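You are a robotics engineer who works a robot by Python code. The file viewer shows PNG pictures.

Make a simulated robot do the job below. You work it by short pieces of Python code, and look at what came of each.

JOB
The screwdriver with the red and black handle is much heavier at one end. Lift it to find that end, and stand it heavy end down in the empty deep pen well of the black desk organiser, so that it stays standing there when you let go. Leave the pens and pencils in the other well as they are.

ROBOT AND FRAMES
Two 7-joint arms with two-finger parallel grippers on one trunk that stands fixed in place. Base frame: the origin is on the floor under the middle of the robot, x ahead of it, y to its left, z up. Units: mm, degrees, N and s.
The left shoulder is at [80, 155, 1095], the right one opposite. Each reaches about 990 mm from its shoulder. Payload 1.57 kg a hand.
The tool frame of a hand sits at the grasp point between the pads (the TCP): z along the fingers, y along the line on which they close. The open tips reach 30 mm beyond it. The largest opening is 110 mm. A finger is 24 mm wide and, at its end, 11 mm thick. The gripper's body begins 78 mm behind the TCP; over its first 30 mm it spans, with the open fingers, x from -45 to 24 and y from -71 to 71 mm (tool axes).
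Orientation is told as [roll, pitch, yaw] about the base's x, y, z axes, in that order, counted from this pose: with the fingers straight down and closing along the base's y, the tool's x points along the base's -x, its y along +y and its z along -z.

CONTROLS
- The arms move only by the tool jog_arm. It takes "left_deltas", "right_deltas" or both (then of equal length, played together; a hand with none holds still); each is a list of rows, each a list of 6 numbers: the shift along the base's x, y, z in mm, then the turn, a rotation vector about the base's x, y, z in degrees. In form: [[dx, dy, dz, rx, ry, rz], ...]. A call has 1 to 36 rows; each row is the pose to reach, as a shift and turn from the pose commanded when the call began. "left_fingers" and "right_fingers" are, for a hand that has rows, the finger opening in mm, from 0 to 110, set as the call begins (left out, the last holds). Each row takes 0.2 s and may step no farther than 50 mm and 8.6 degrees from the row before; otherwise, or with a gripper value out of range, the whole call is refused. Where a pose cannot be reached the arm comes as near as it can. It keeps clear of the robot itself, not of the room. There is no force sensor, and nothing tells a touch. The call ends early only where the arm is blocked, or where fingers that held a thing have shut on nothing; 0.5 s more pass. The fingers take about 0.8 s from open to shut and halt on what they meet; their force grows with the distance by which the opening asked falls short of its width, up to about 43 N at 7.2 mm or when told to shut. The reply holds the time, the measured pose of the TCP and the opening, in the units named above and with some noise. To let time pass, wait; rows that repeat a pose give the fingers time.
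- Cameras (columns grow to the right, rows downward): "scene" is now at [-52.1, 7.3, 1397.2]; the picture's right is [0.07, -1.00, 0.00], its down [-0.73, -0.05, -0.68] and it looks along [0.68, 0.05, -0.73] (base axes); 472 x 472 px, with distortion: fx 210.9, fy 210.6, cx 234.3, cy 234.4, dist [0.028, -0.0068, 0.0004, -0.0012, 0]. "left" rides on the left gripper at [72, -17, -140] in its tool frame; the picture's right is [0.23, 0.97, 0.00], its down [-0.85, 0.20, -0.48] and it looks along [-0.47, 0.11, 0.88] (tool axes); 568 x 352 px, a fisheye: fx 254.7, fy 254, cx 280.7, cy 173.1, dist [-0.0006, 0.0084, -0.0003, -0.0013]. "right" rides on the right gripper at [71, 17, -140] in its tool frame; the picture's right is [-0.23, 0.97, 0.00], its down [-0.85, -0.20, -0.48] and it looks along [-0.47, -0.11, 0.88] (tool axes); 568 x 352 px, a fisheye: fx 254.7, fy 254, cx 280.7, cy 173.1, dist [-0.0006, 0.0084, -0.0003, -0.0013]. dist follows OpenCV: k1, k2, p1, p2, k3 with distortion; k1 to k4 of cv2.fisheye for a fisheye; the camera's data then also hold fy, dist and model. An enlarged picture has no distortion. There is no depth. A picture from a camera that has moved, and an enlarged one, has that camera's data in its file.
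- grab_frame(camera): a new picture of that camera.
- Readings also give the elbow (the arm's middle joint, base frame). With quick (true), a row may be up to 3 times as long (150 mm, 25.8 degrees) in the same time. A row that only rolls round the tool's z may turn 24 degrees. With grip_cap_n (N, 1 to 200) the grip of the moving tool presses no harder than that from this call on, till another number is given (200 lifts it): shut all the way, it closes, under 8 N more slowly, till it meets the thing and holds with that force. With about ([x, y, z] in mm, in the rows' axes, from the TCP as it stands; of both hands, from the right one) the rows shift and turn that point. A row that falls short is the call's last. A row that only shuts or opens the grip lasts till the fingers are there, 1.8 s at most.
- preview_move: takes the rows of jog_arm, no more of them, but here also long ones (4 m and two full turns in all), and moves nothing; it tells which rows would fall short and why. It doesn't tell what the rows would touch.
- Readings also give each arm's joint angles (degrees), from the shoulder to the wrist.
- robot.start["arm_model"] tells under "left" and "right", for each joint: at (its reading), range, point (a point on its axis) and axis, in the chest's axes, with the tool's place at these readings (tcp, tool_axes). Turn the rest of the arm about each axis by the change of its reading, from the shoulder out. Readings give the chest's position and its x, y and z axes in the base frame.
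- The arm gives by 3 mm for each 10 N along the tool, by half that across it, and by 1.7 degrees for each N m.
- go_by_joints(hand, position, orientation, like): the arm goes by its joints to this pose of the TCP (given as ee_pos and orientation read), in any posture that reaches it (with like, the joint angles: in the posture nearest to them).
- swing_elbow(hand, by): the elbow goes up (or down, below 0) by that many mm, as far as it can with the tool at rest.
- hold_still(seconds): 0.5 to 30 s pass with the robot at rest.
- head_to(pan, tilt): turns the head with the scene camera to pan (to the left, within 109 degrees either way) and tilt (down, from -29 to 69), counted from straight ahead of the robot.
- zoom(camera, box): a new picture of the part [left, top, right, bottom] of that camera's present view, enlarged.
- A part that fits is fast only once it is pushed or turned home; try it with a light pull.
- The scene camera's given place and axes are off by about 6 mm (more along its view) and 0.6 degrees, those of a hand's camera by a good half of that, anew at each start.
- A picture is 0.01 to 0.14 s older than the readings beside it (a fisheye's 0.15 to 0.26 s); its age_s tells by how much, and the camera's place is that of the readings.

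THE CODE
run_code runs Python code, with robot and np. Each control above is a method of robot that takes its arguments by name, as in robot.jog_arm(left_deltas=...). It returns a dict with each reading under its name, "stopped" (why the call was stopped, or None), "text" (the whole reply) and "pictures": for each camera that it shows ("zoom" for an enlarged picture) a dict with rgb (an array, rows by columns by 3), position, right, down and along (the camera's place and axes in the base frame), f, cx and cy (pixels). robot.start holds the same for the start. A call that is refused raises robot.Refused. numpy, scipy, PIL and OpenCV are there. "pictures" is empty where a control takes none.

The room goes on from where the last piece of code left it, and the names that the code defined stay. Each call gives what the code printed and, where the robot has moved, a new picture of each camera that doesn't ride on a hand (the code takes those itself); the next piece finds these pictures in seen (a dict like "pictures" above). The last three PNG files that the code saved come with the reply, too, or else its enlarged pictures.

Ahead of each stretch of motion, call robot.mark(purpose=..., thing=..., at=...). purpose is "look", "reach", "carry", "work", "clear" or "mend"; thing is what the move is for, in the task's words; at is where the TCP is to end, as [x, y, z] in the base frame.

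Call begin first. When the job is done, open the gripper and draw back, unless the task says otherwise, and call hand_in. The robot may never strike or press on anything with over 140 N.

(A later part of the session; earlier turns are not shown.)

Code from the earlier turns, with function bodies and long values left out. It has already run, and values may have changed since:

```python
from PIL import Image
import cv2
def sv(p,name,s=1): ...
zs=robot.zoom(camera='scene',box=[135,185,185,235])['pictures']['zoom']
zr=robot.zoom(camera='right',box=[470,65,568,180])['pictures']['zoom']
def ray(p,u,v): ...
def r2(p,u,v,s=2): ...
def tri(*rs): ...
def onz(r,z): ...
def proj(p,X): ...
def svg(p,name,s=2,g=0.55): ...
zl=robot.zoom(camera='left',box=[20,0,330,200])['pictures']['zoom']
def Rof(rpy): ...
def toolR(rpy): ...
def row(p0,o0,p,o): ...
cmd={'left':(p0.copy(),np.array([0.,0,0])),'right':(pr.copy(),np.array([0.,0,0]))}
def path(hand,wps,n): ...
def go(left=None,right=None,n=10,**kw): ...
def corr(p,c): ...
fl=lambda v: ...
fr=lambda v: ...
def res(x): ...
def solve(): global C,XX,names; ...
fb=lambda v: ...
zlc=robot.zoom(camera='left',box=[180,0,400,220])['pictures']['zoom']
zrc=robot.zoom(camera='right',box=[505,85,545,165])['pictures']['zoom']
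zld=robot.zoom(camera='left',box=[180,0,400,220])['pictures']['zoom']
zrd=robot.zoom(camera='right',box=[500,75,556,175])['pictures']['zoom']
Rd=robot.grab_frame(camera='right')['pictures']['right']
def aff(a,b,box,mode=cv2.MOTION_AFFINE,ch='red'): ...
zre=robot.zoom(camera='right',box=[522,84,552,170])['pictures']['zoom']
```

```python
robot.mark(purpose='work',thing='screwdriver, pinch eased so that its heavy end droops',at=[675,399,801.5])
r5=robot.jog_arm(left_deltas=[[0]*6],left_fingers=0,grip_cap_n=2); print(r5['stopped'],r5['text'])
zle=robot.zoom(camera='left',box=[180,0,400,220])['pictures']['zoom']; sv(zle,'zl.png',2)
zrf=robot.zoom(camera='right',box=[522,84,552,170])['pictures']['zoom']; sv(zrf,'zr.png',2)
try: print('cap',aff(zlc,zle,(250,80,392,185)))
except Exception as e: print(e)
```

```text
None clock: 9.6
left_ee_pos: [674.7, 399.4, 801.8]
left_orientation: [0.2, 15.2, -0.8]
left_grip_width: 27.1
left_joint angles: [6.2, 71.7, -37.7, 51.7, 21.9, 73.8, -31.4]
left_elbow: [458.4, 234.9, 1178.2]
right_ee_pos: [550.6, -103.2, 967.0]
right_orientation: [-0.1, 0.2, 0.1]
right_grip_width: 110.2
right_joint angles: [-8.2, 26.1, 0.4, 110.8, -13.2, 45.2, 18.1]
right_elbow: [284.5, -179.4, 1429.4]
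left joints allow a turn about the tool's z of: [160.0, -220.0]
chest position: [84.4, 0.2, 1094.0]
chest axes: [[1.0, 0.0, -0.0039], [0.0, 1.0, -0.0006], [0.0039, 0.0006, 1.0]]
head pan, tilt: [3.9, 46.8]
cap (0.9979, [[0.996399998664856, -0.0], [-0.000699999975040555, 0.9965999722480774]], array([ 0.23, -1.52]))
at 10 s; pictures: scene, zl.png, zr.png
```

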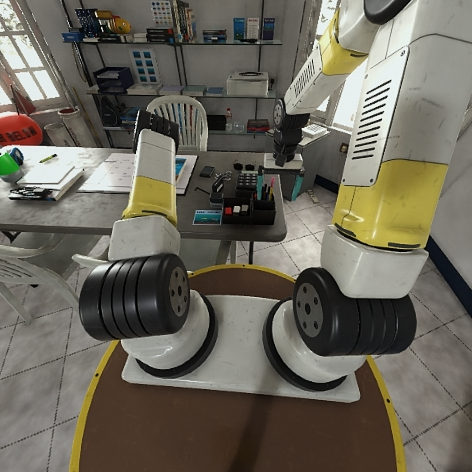

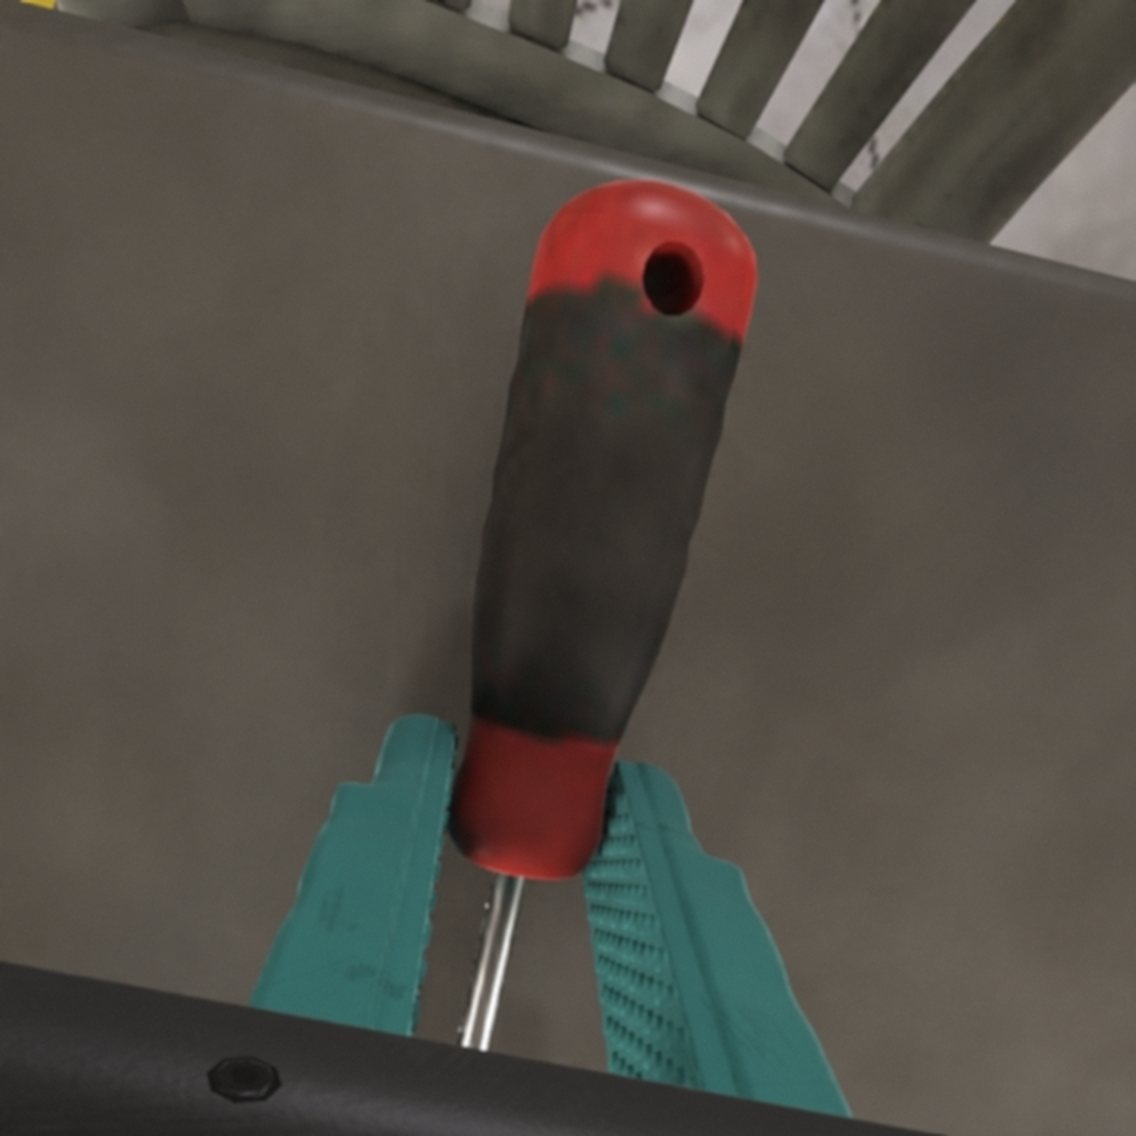

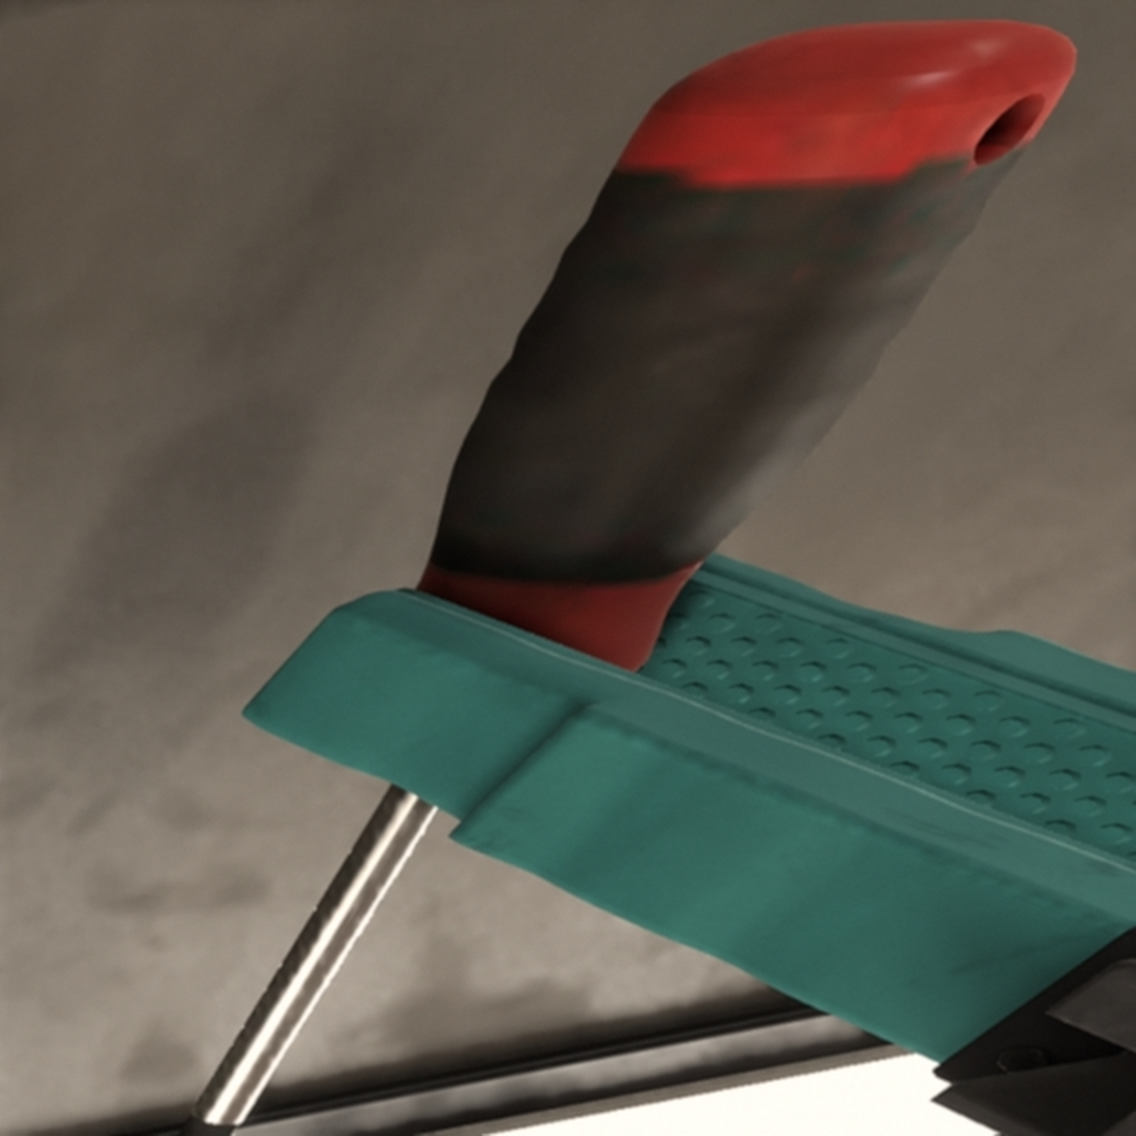

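```python
import time
time.sleep(0.8)
zle=robot.zoom(camera='left',box=[180,0,400,220])['pictures']['zoom']; sv(zle,'zl.png',2)
zrf=robot.zoom(camera='right',box=[522,84,552,174])['pictures']['zoom']; sv(zrf,'zr.png',2)
try: print('cap',aff(zlc,zle,(250,80,392,185)))
except Exception as e: print(e)
```

```text
cap (0.9981, [[0.9962000250816345, -0.0], [-0.0005000000237487257, 0.9965999722480774]], array([ 0.22, -1.5 ]))
at 10 s; pictures: zl.png, zr.png
```

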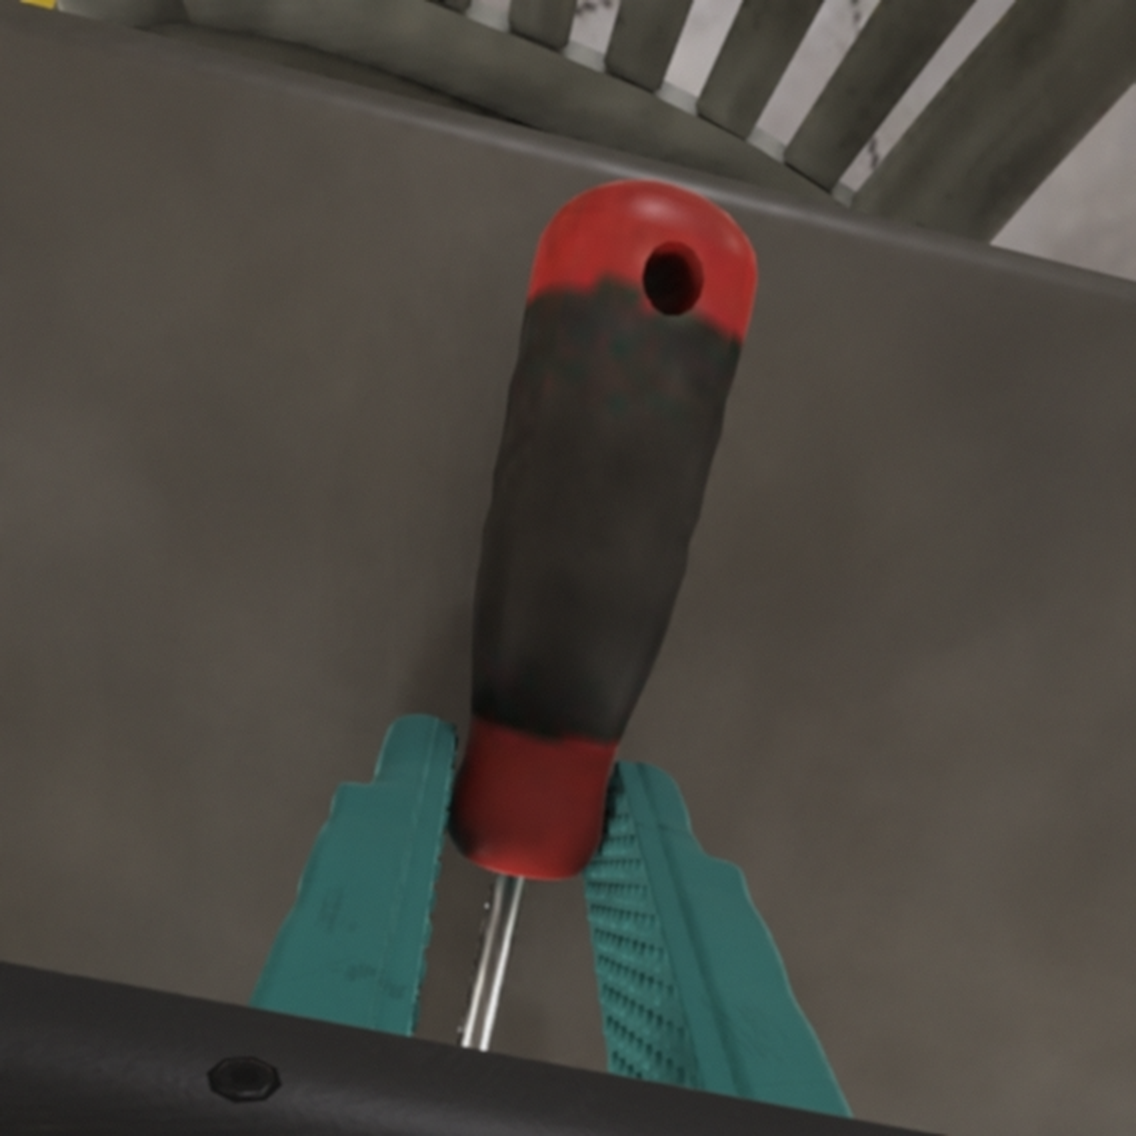

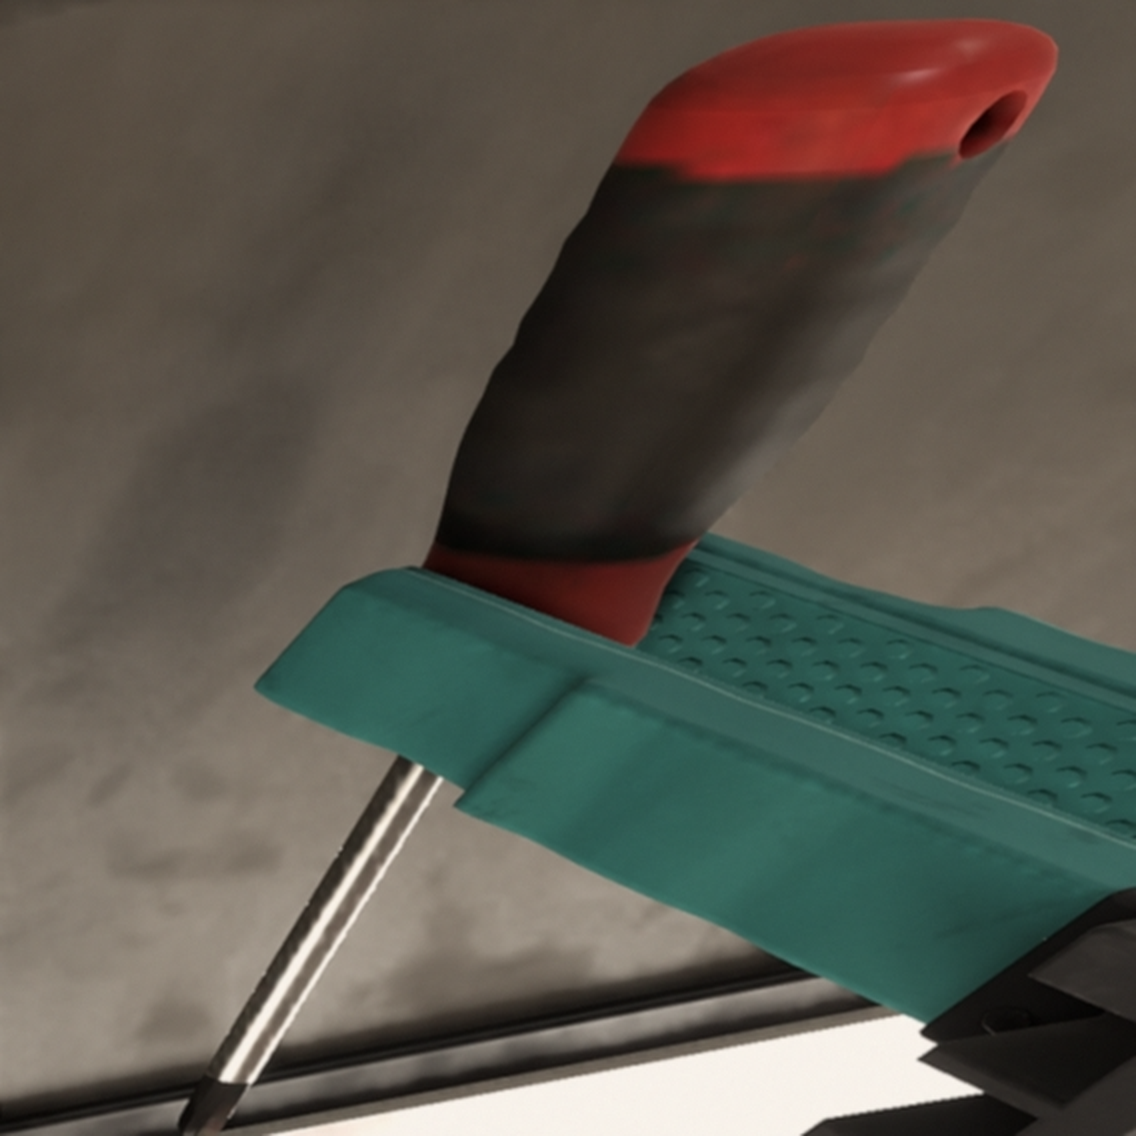

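```python
r5=robot.jog_arm(left_deltas=[[0]*6]*4,left_fingers=0,grip_cap_n=1.4); print(r5['stopped'],r5['text'])
zle=robot.zoom(camera='left',box=[180,0,400,220])['pictures']['zoom']; sv(zle,'zl.png',2)
zrf=robot.zoom(camera='right',box=[522,84,552,174])['pictures']['zoom']; sv(zrf,'zr.png',2)
try: print('cap',aff(zlc,zle,(250,80,392,185)))
except Exception as e: print(e)
```

```text
None clock: 10.5
left_ee_pos: [674.9, 400.1, 801.5]
left_orientation: [0.2, 15.2, -0.8]
left_grip_width: 27.1
left_joint angles: [6.2, 71.7, -37.7, 51.8, 21.9, 73.8, -31.5]
left_elbow: [458.4, 234.9, 1178.2]
right_ee_pos: [550.6, -103.2, 967.1]
right_orientation: [-0.1, 0.2, 0.1]
right_grip_width: 110.2
right_joint angles: [-8.2, 26.1, 0.4, 110.8, -13.2, 45.2, 18.1]
right_elbow: [284.5, -179.4, 1429.4]
left joints allow a turn about the tool's z of: [160.0, -220.0]
chest position: [84.4, 0.2, 1094.0]
chest axes: [[1.0, 0.0, -0.0039], [0.0, 1.0, -0.0006], [0.0039, 0.0006, 1.0]]
head pan, tilt: [3.9, 46.8]
cap (0.9983, [[0.9961000084877014, -0.0], [-0.0005000000237487257, 0.996399998664856]], array([ 0.24, -1.48]))
at 11 s; pictures: scene, zl.png, zr.png
```

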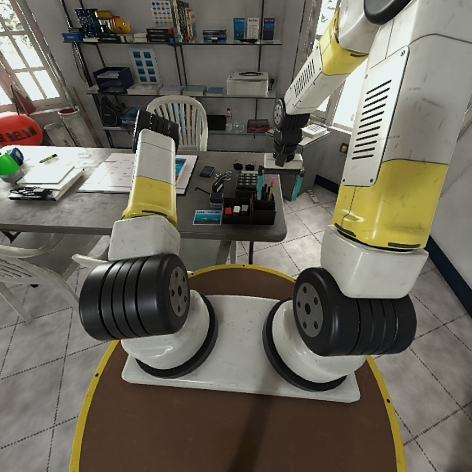

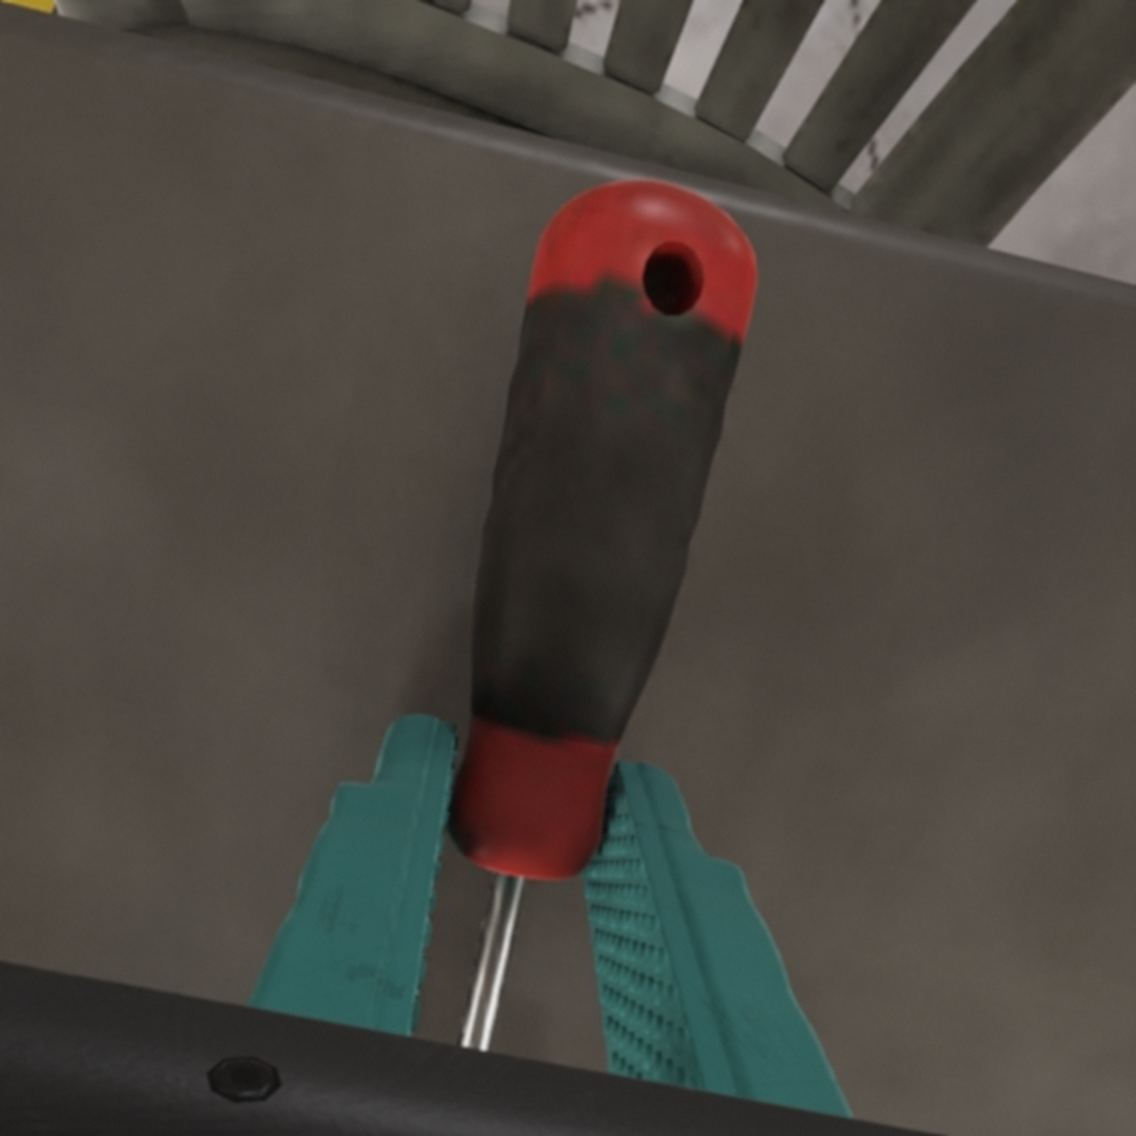

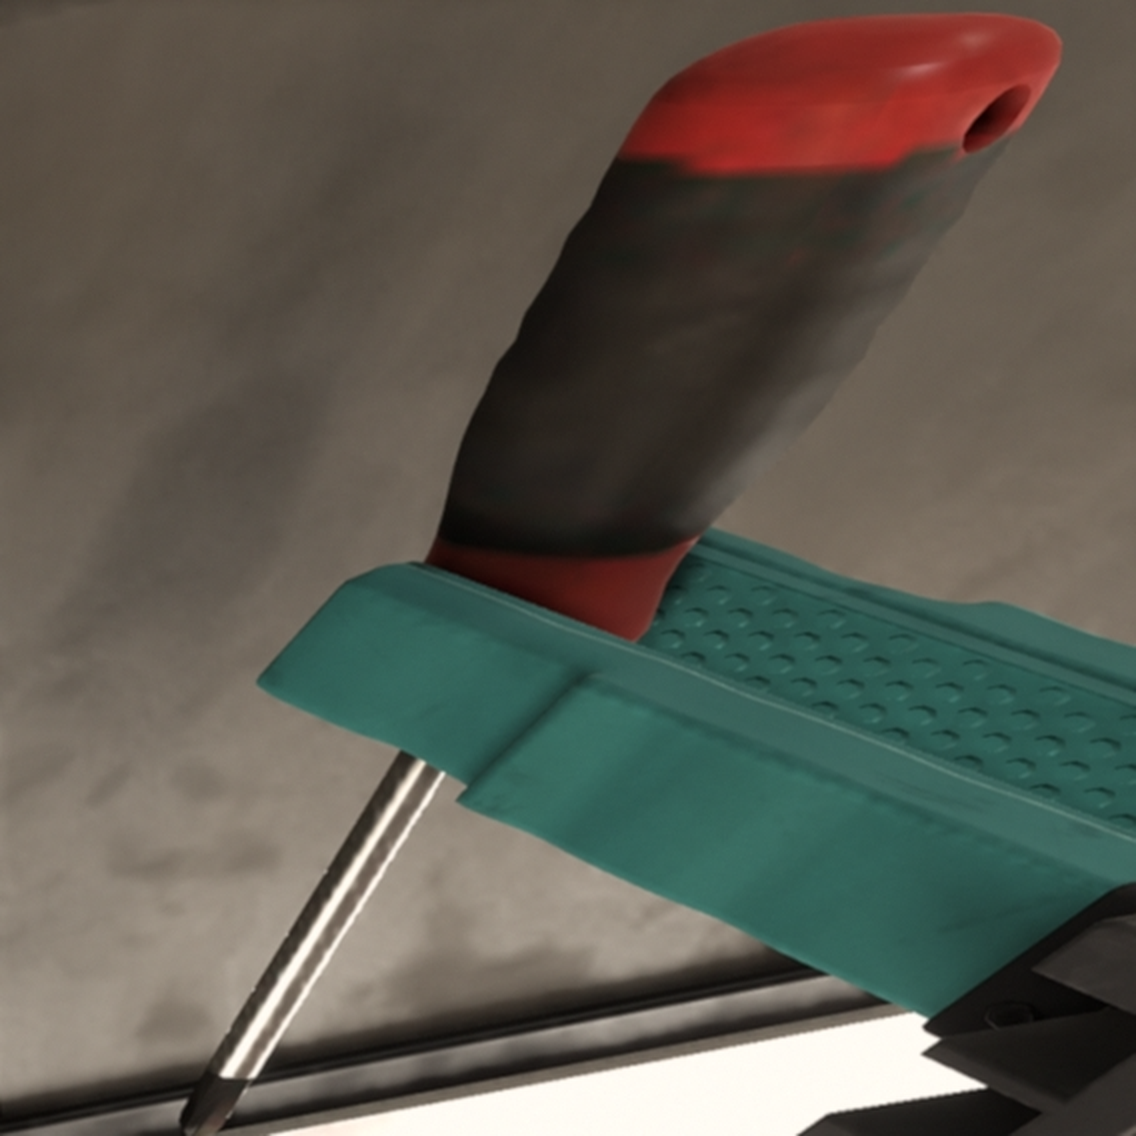

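```python
qr=corr(zr,C[2]); ql=corr(zl,C[1])
for z in (650,750,800,850):
    print(z,'R:',[onz(r2(qr,*uv),z)[:2].tolist() for uv in ((235,750),(290,510),(400,290),(600,0))],'L:',[onz(r2(ql,*uv),z)[:2].tolist() for uv in ((185,470),(600,540),(1030,860))])
# tip height from its shadow
qc=corr(zrc,C[2]); qe=corr(zre,C[2])
print('tip shadow',onz(r2(qc,205,1100),739),'lifted handle shadow',onz(r2(qe,190,530),738),'tip ray',[onz(r2(qc,266,1134),z) for z in (740,743,746)])
LW=[([660,368,880],[0,0,-2]),([636,170,953],[0,-50,-10]),([628,-53,953],[0,-78.3,-20])]
RW=[([550,-300,967],[0,0,0])]
r=robot.preview_move(left_deltas=path('left',LW,24),right_deltas=path('right',RW,24)); print(r['text'])
p,o=cmd['left']
for fin in (([630,-45,844],[0,-72,-20]),([615,-45,842],[0,-85,-20])):
    r=robot.preview_move(left_deltas=path('left',LW,24)+[row(p,o,*fin)],right_deltas=path('right',RW,24)+[path('right',RW,24)[-1]]); print(r['text'])
```

```text
650 R: [[464.4, 74.0], [349.0, 112.2], [278.1, 169.0], [213.6, 250.0]] L: [[276.7, -35.0], [249.3, 259.0], [408.8, 641.4]]
750 R: [[467.6, 39.2], [377.7, 69.0], [322.4, 113.3], [272.1, 176.4]] L: [[285.9, 92.9], [263.9, 329.2], [392.2, 636.6]]
800 R: [[469.2, 21.8], [392.0, 47.4], [344.5, 85.4], [301.4, 139.6]] L: [[290.6, 156.8], [271.3, 364.3], [383.9, 634.2]]
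850 R: [[470.8, 4.4], [406.3, 25.8], [366.7, 57.5], [330.6, 102.8]] L: [[295.2, 220.8], [278.6, 399.4], [375.5, 631.8]]
tip shadow [772.7 387.6 739. ] lifted handle shadow [653.8 390.8 738. ] tip ray [array([783.8, 401.9, 740. ]), array([781.3, 397.9, 743. ]), array([778.8, 393.8, 746. ])]
max step 32.3 7.4
max step 12.3 0.0
every row is in reach
max step 32.3 7.4
max step 12.3 0.0
max step 12.3 0.0
every row is in reach
max step 32.3 7.4
max step 12.3 0.0
max step 12.3 0.0
every row is in reach
at 11 s; pictures: scene
```

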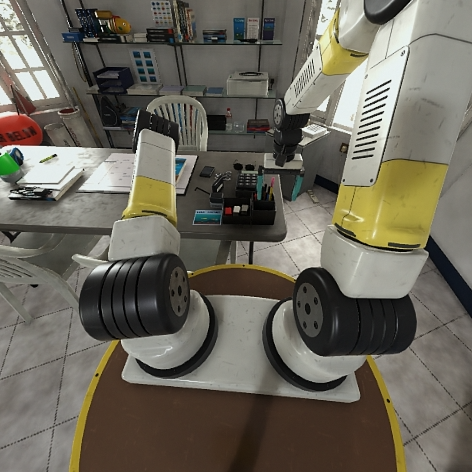

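```python
def ortho(p,x0,x1,y0,y1,z,s=5):
    xs=np.arange(x1,x0,-1/s);ys=np.arange(y1,y0,-1/s)
    X,Y=np.meshgrid(xs,ys,indexing='ij');Pp=np.stack([X.ravel(),Y.ravel(),np.full(X.size,z)],1)
    uv=proj(p,Pp).astype(np.float32).reshape(X.shape+(2,))
    return cv2.remap(p['rgb'],uv[...,0],uv[...,1],cv2.INTER_CUBIC)
a=ortho(qc,560,800,355,435,738.5,4); b=ortho(corr(zs,C[0]),560,800,355,435,738.5,4); c=ortho(corr(zrf,C[2]),560,800,355,435,738.5,4)
im=np.hstack([a,b,c]).astype(float); Image.fromarray(np.clip((im-20)*2,0,255).astype(np.uint8)).save('o.png')
for uv in ((205,1095),(222,1000),(245,890),(270,760)): print(onz(r2(qc,*uv),738.5))
```

```text
[771.8 387.8 738.5]
[748.5 383.2 738.5]
[723.  378.7 738.5]
[694.7 373.3 738.5]
at 11 s; pictures: o.png
```

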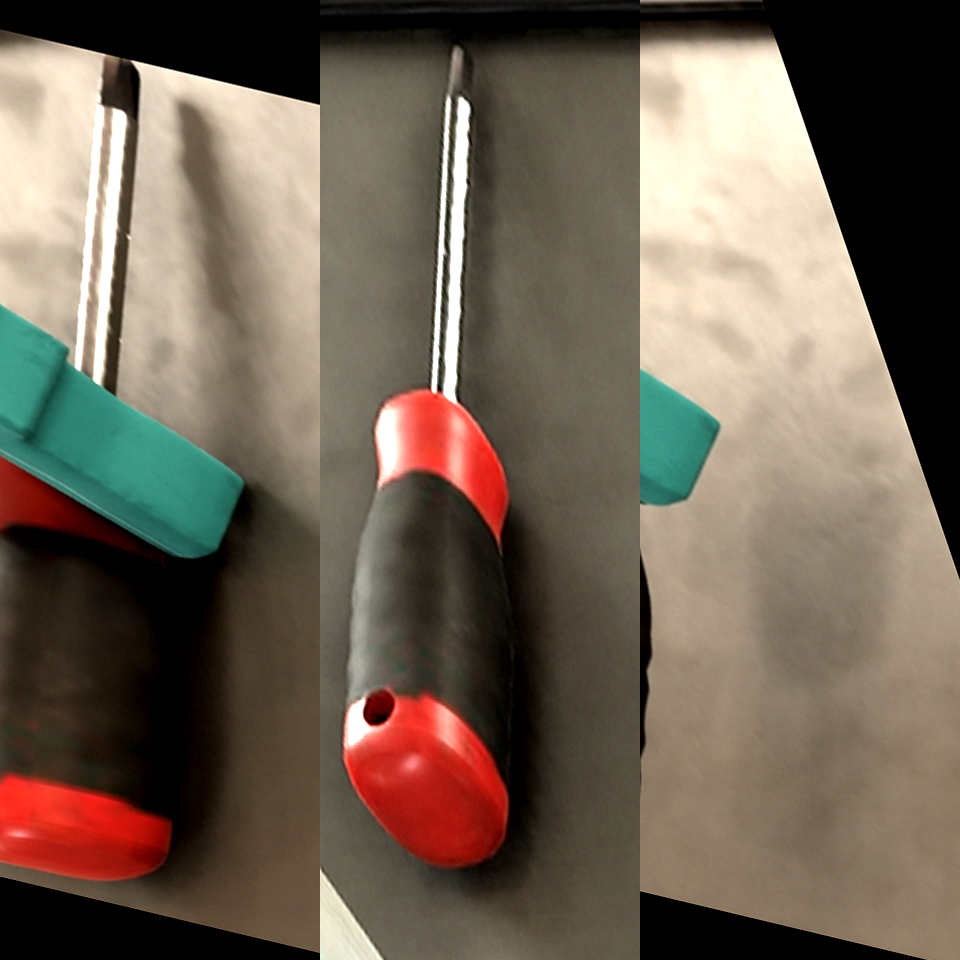

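```python
def many(cam,box,n=12): return [robot.zoom(camera=cam,box=box)['pictures']['zoom'] for i in range(n)]
M1=many('left',[180,0,400,220],16)
A1={'rgb':np.mean([m['rgb'].astype(float) for m in M1],0)}
def summ(a,b):
    cc,W,t=None,None,None
    def f(p,box):
        x=p['rgb'].astype(np.float32)+5
        g=(x[...,0]-x[...,1])/x.sum(2)
        return cv2.GaussianBlur(g,(0,0),1.0)[box[1]:box[3],box[0]:box[2]].copy()
    out=[]
    for box in ((250,80,392,185),(215,345,320,452)):
        W=np.eye(2,3,dtype=np.float32)
        cc,W=cv2.findTransformECC(f(a,box),f(b,box),W,cv2.MOTION_AFFINE,(3,200,1e-8),None,1)
        c=np.array([(box[2]-box[0])/2,(box[3]-box[1])/2,1])
        out+=[(W[0,0]-1)*1e4,(W[1,1]-1)*1e4,*(W@c-c[:2])]
    return np.array(out)
np.set_printoptions(suppress=True,precision=2,linewidth=150)
S=np.array([summ(A1,m) for m in M1]); print('noise',S.std(0))
print('just lifted vs now',summ(A1,zld)); print('before lift vs now',summ(A1,zlc))
```

```text
noise [1.63 1.64 0.01 0.01 3.74 3.62 0.01 0.02]
just lifted vs now [ 4.93  6.34  0.02 -0.01  3.9   1.79  0.03  0.  ]
before lift vs now [39.85 38.58 -0.24  1.5  78.84 26.53  0.12  1.05]
at 11 s; pictures: 075_zoom.png, 076_zoom.png, 077_zoom.png
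```

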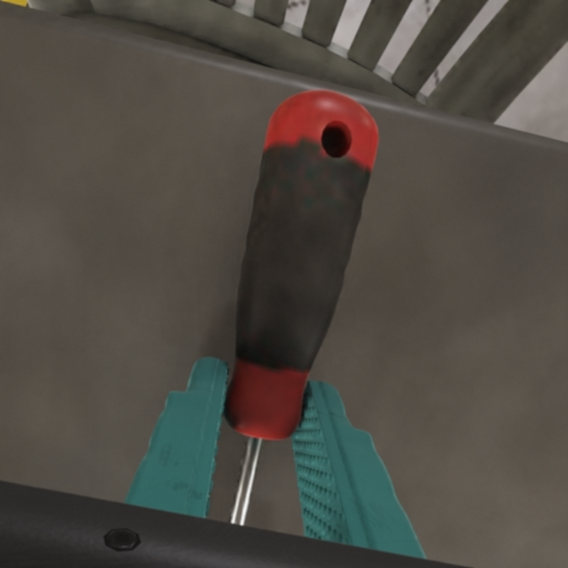

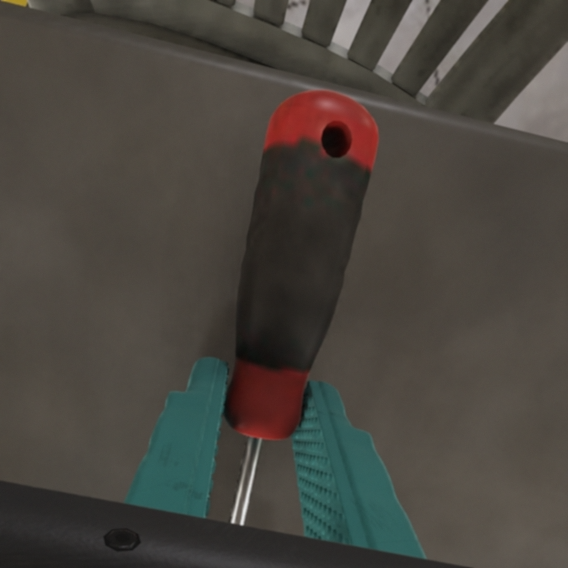

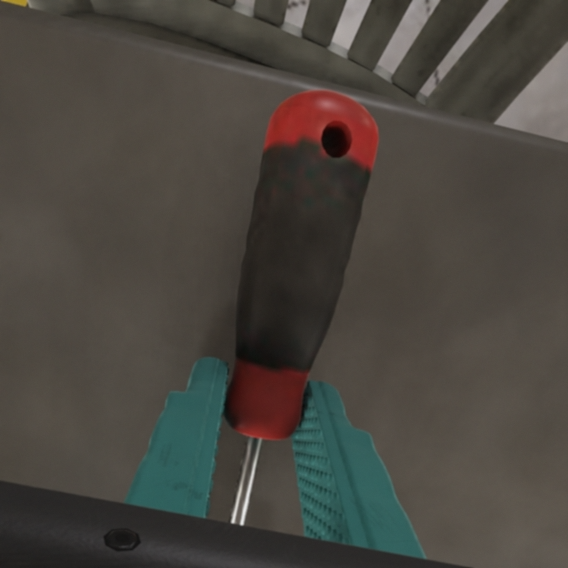

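```python
def avg(M): 
    q=dict(M[0]); q['rgb']=np.mean([m['rgb'].astype(float) for m in M],0); return q
BOX=[520,82,554,180]
B1=avg(many('right',BOX,10))
r6=robot.hold_still(seconds=2); print(r6['text'])
B2=avg(many('right',BOX,10)); A2=avg(many('left',[180,0,400,220],16))
print('after vs before',summ(A1,A2))
print('finger',aff(A1,zld,(130,345,215,470),cv2.MOTION_TRANSLATION),aff(A1,A2,(130,345,215,470),cv2.MOTION_TRANSLATION))
d=(B2['rgb']/B2['rgb'].mean()-B1['rgb']/B1['rgb'].mean())*B1['rgb'].mean()
Image.fromarray(np.clip(128+8*d,0,255).astype(np.uint8)).resize((1136,1136)).save('d.png')
Image.fromarray(B2['rgb'].astype(np.uint8)).resize((1136,1136)).save('b2.png')
d=(A2['rgb']/A2['rgb'].mean()-A1['rgb']/A1['rgb'].mean())*A1['rgb'].mean()
Image.fromarray(np.clip(128+16*d,0,255).astype(np.uint8)).resize((1136,1136)).save('d2.png')
```

```text
clock: 12.5
left_ee_pos: [674.9, 400.1, 801.4]
left_orientation: [0.2, 15.2, -0.8]
left_grip_width: 27.1
left_joint angles: [6.2, 71.7, -37.7, 51.8, 21.9, 73.8, -31.5]
left_elbow: [458.4, 234.9, 1178.2]
right_ee_pos: [550.6, -103.2, 967.1]
right_orientation: [-0.1, 0.2, 0.1]
right_grip_width: 110.2
right_joint angles: [-8.2, 26.1, 0.4, 110.8, -13.2, 45.2, 18.1]
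right_elbow: [284.5, -179.4, 1429.4]
chest position: [84.4, 0.2, 1094.0]
chest axes: [[1.0, 0.0, -0.0039], [0.0, 1.0, -0.0006], [0.0039, 0.0006, 1.0]]
head pan, tilt: [3.9, 46.8]
after vs before [-3.   -2.33  0.    0.    0.46  0.95  0.    0.02]
finger (0.9997, [[1.0, 0.0], [0.0, 1.0]], array([ 0.11, -0.02])) (1.0, [[1.0, 0.0], [0.0, 1.0]], array([-0.01, -0.  ]))
at 13 s; pictures: scene, d.png, b2.png, d2.png
```

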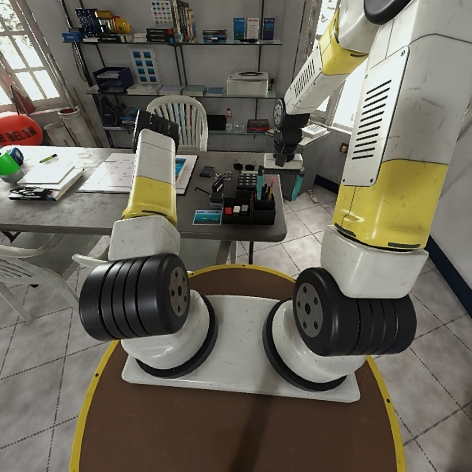

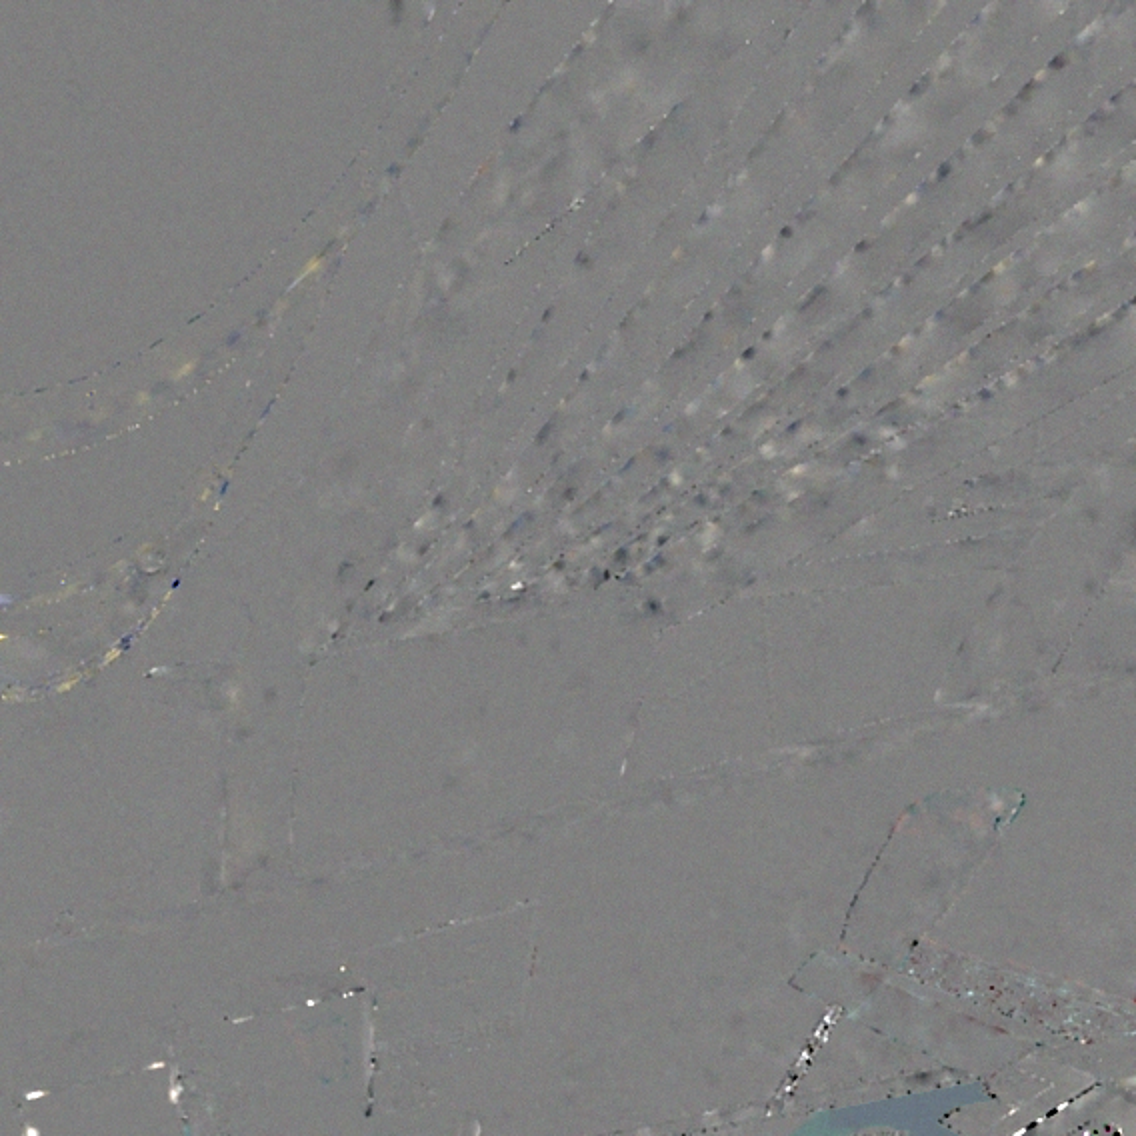

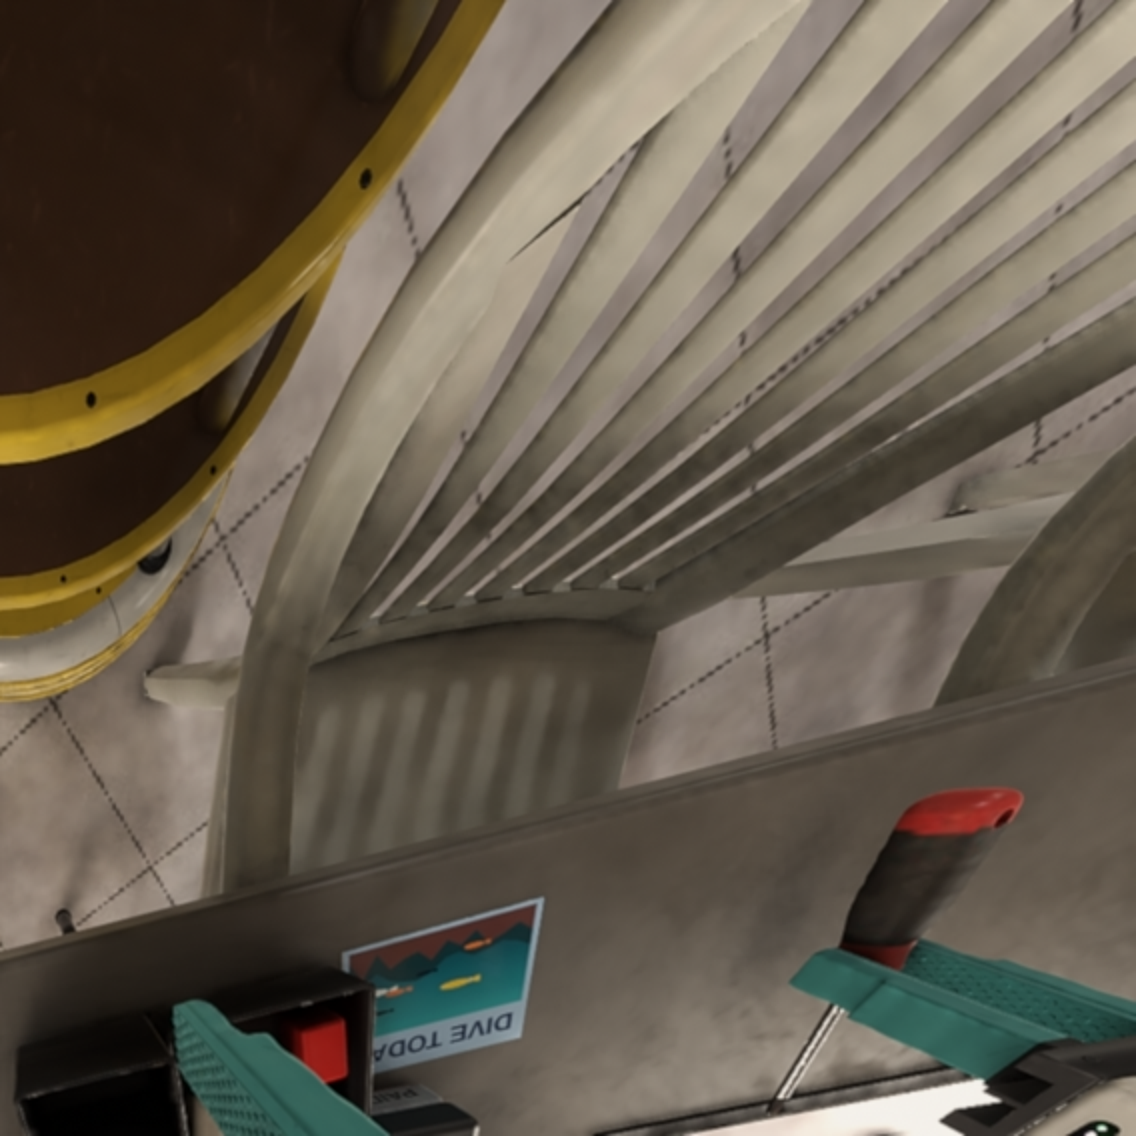

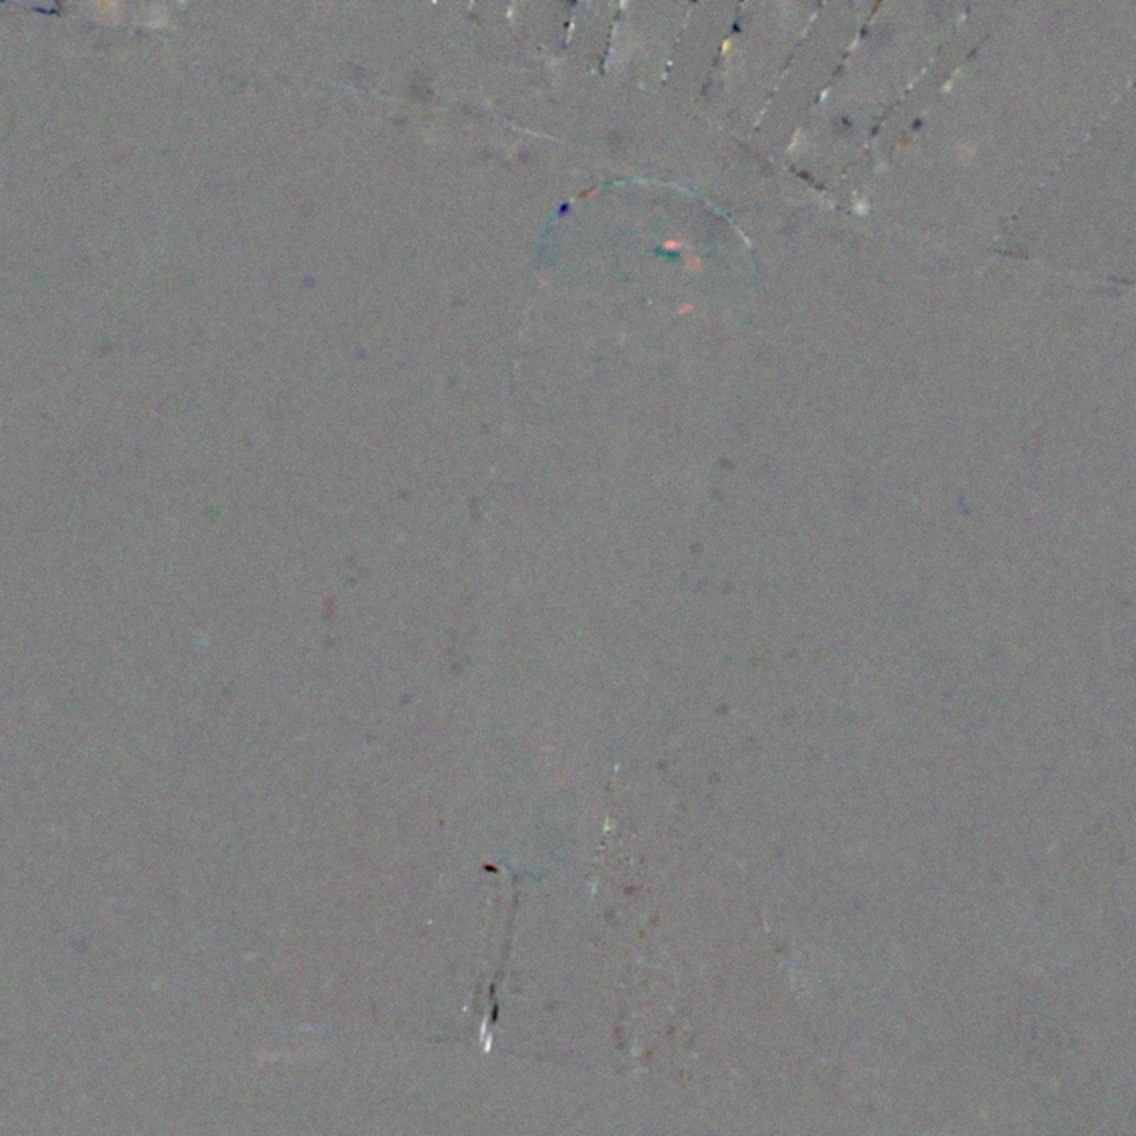

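```python
from scipy.ndimage import gaussian_filter
a=gaussian_filter(B1['rgb'],(1,1,0)); b=gaussian_filter(B2['rgb']*B1['rgb'].mean()/B2['rgb'].mean(),(1,1,0))
gx=np.gradient(a,axis=1); gy=np.gradient(a,axis=0)
for nm,bx,X in (('cap',(885,780,1030,840),[590,400,788]),('handle mid',(838,850,990,930),[630,400,786]),('finger',(783,955,860,1005),[675,380,772]),('shaft inner',(805,1015,845,1050),[715,399,779]),('shaft outer',(770,1055,815,1098),[755,399,777])):
    s=np.s_[bx[1]//2:bx[3]//2,bx[0]//2:bx[2]//2]
    v=(proj(B1,np.array(X)+[0,0,1])-proj(B1,X))[0]
    g=(gx[s]*v[0]+gy[s]*v[1]).ravel()
    Aa=np.stack([-g,a[s].ravel(),np.ones(g.size)],1)
    print(nm,'dz um',round(1000*np.linalg.lstsq(Aa,(b[s]-a[s]).ravel(),rcond=None)[0][0]))
```

```text
cap dz um -67
handle mid dz um -59
finger dz um -92
shaft inner dz um -71
shaft outer dz um -38
at 13 s; pictures: none, as the robot has not moved
```

```python
robot.mark(purpose='carry',thing='screwdriver, heavy handle end down, to the empty deep pen well',at=[628,-53,953])
r7=go(left=LW,right=RW,n=24,left_fingers=0,grip_cap_n=20)
Lf=robot.grab_frame(camera='left')['pictures']['left']; 
zlf=robot.zoom(camera='left',box=[180,0,400,220])['pictures']['zoom']; svg(zlf,'zl.png',2,0.7)
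Rf=robot.grab_frame(camera='right')['pictures']['right']; svg(Rf,'r.png',2,0.7)
zsf=robot.zoom(camera='scene',box=[200,130,300,230])['pictures']['zoom']; svg(zsf,'zs.png',2,0.7)
try: print(summ(A2,zlf))
except Exception as e: print(e)
```

```text
max step 32.3 7.4
max step 12.3 0.0
None
clock: 18.8
left_ee_pos: [626.3, -53.4, 954.1]
left_orientation: [0.4, -78.3, -20.4]
left_grip_width: 26.6
left_joint angles: [27.4, 67.4, 52.4, 135.2, -1.6, -77.4, -58.5]
left_elbow: [424.6, 319.0, 1197.8]
right_ee_pos: [550.5, -299.8, 967.4]
right_orientation: [0.0, 0.2, 0.1]
right_grip_width: 110.2
right_joint angles: [12.9, 24.4, -2.5, 107.2, -10.9, 46.4, -7.8]
right_elbow: [271.9, -255.6, 1424.6]
left joints allow a turn about the tool's z of: [200.0, -290.0]
right joints allow a turn about the tool's z of: [240.0, -210.0]
chest position: [84.0, -0.9, 1094.2]
chest axes: [[1.0, 0.0, -0.0034], [0.0, 1.0, 0.0003], [0.0034, -0.0003, 1.0]]
head pan, tilt: [3.9, 46.8]
[-165.98  289.87    1.06   -2.16 -306.33 -320.81    0.45   -1.36]
at 19 s; pictures: scene, zl.png, r.png, zs.png
```

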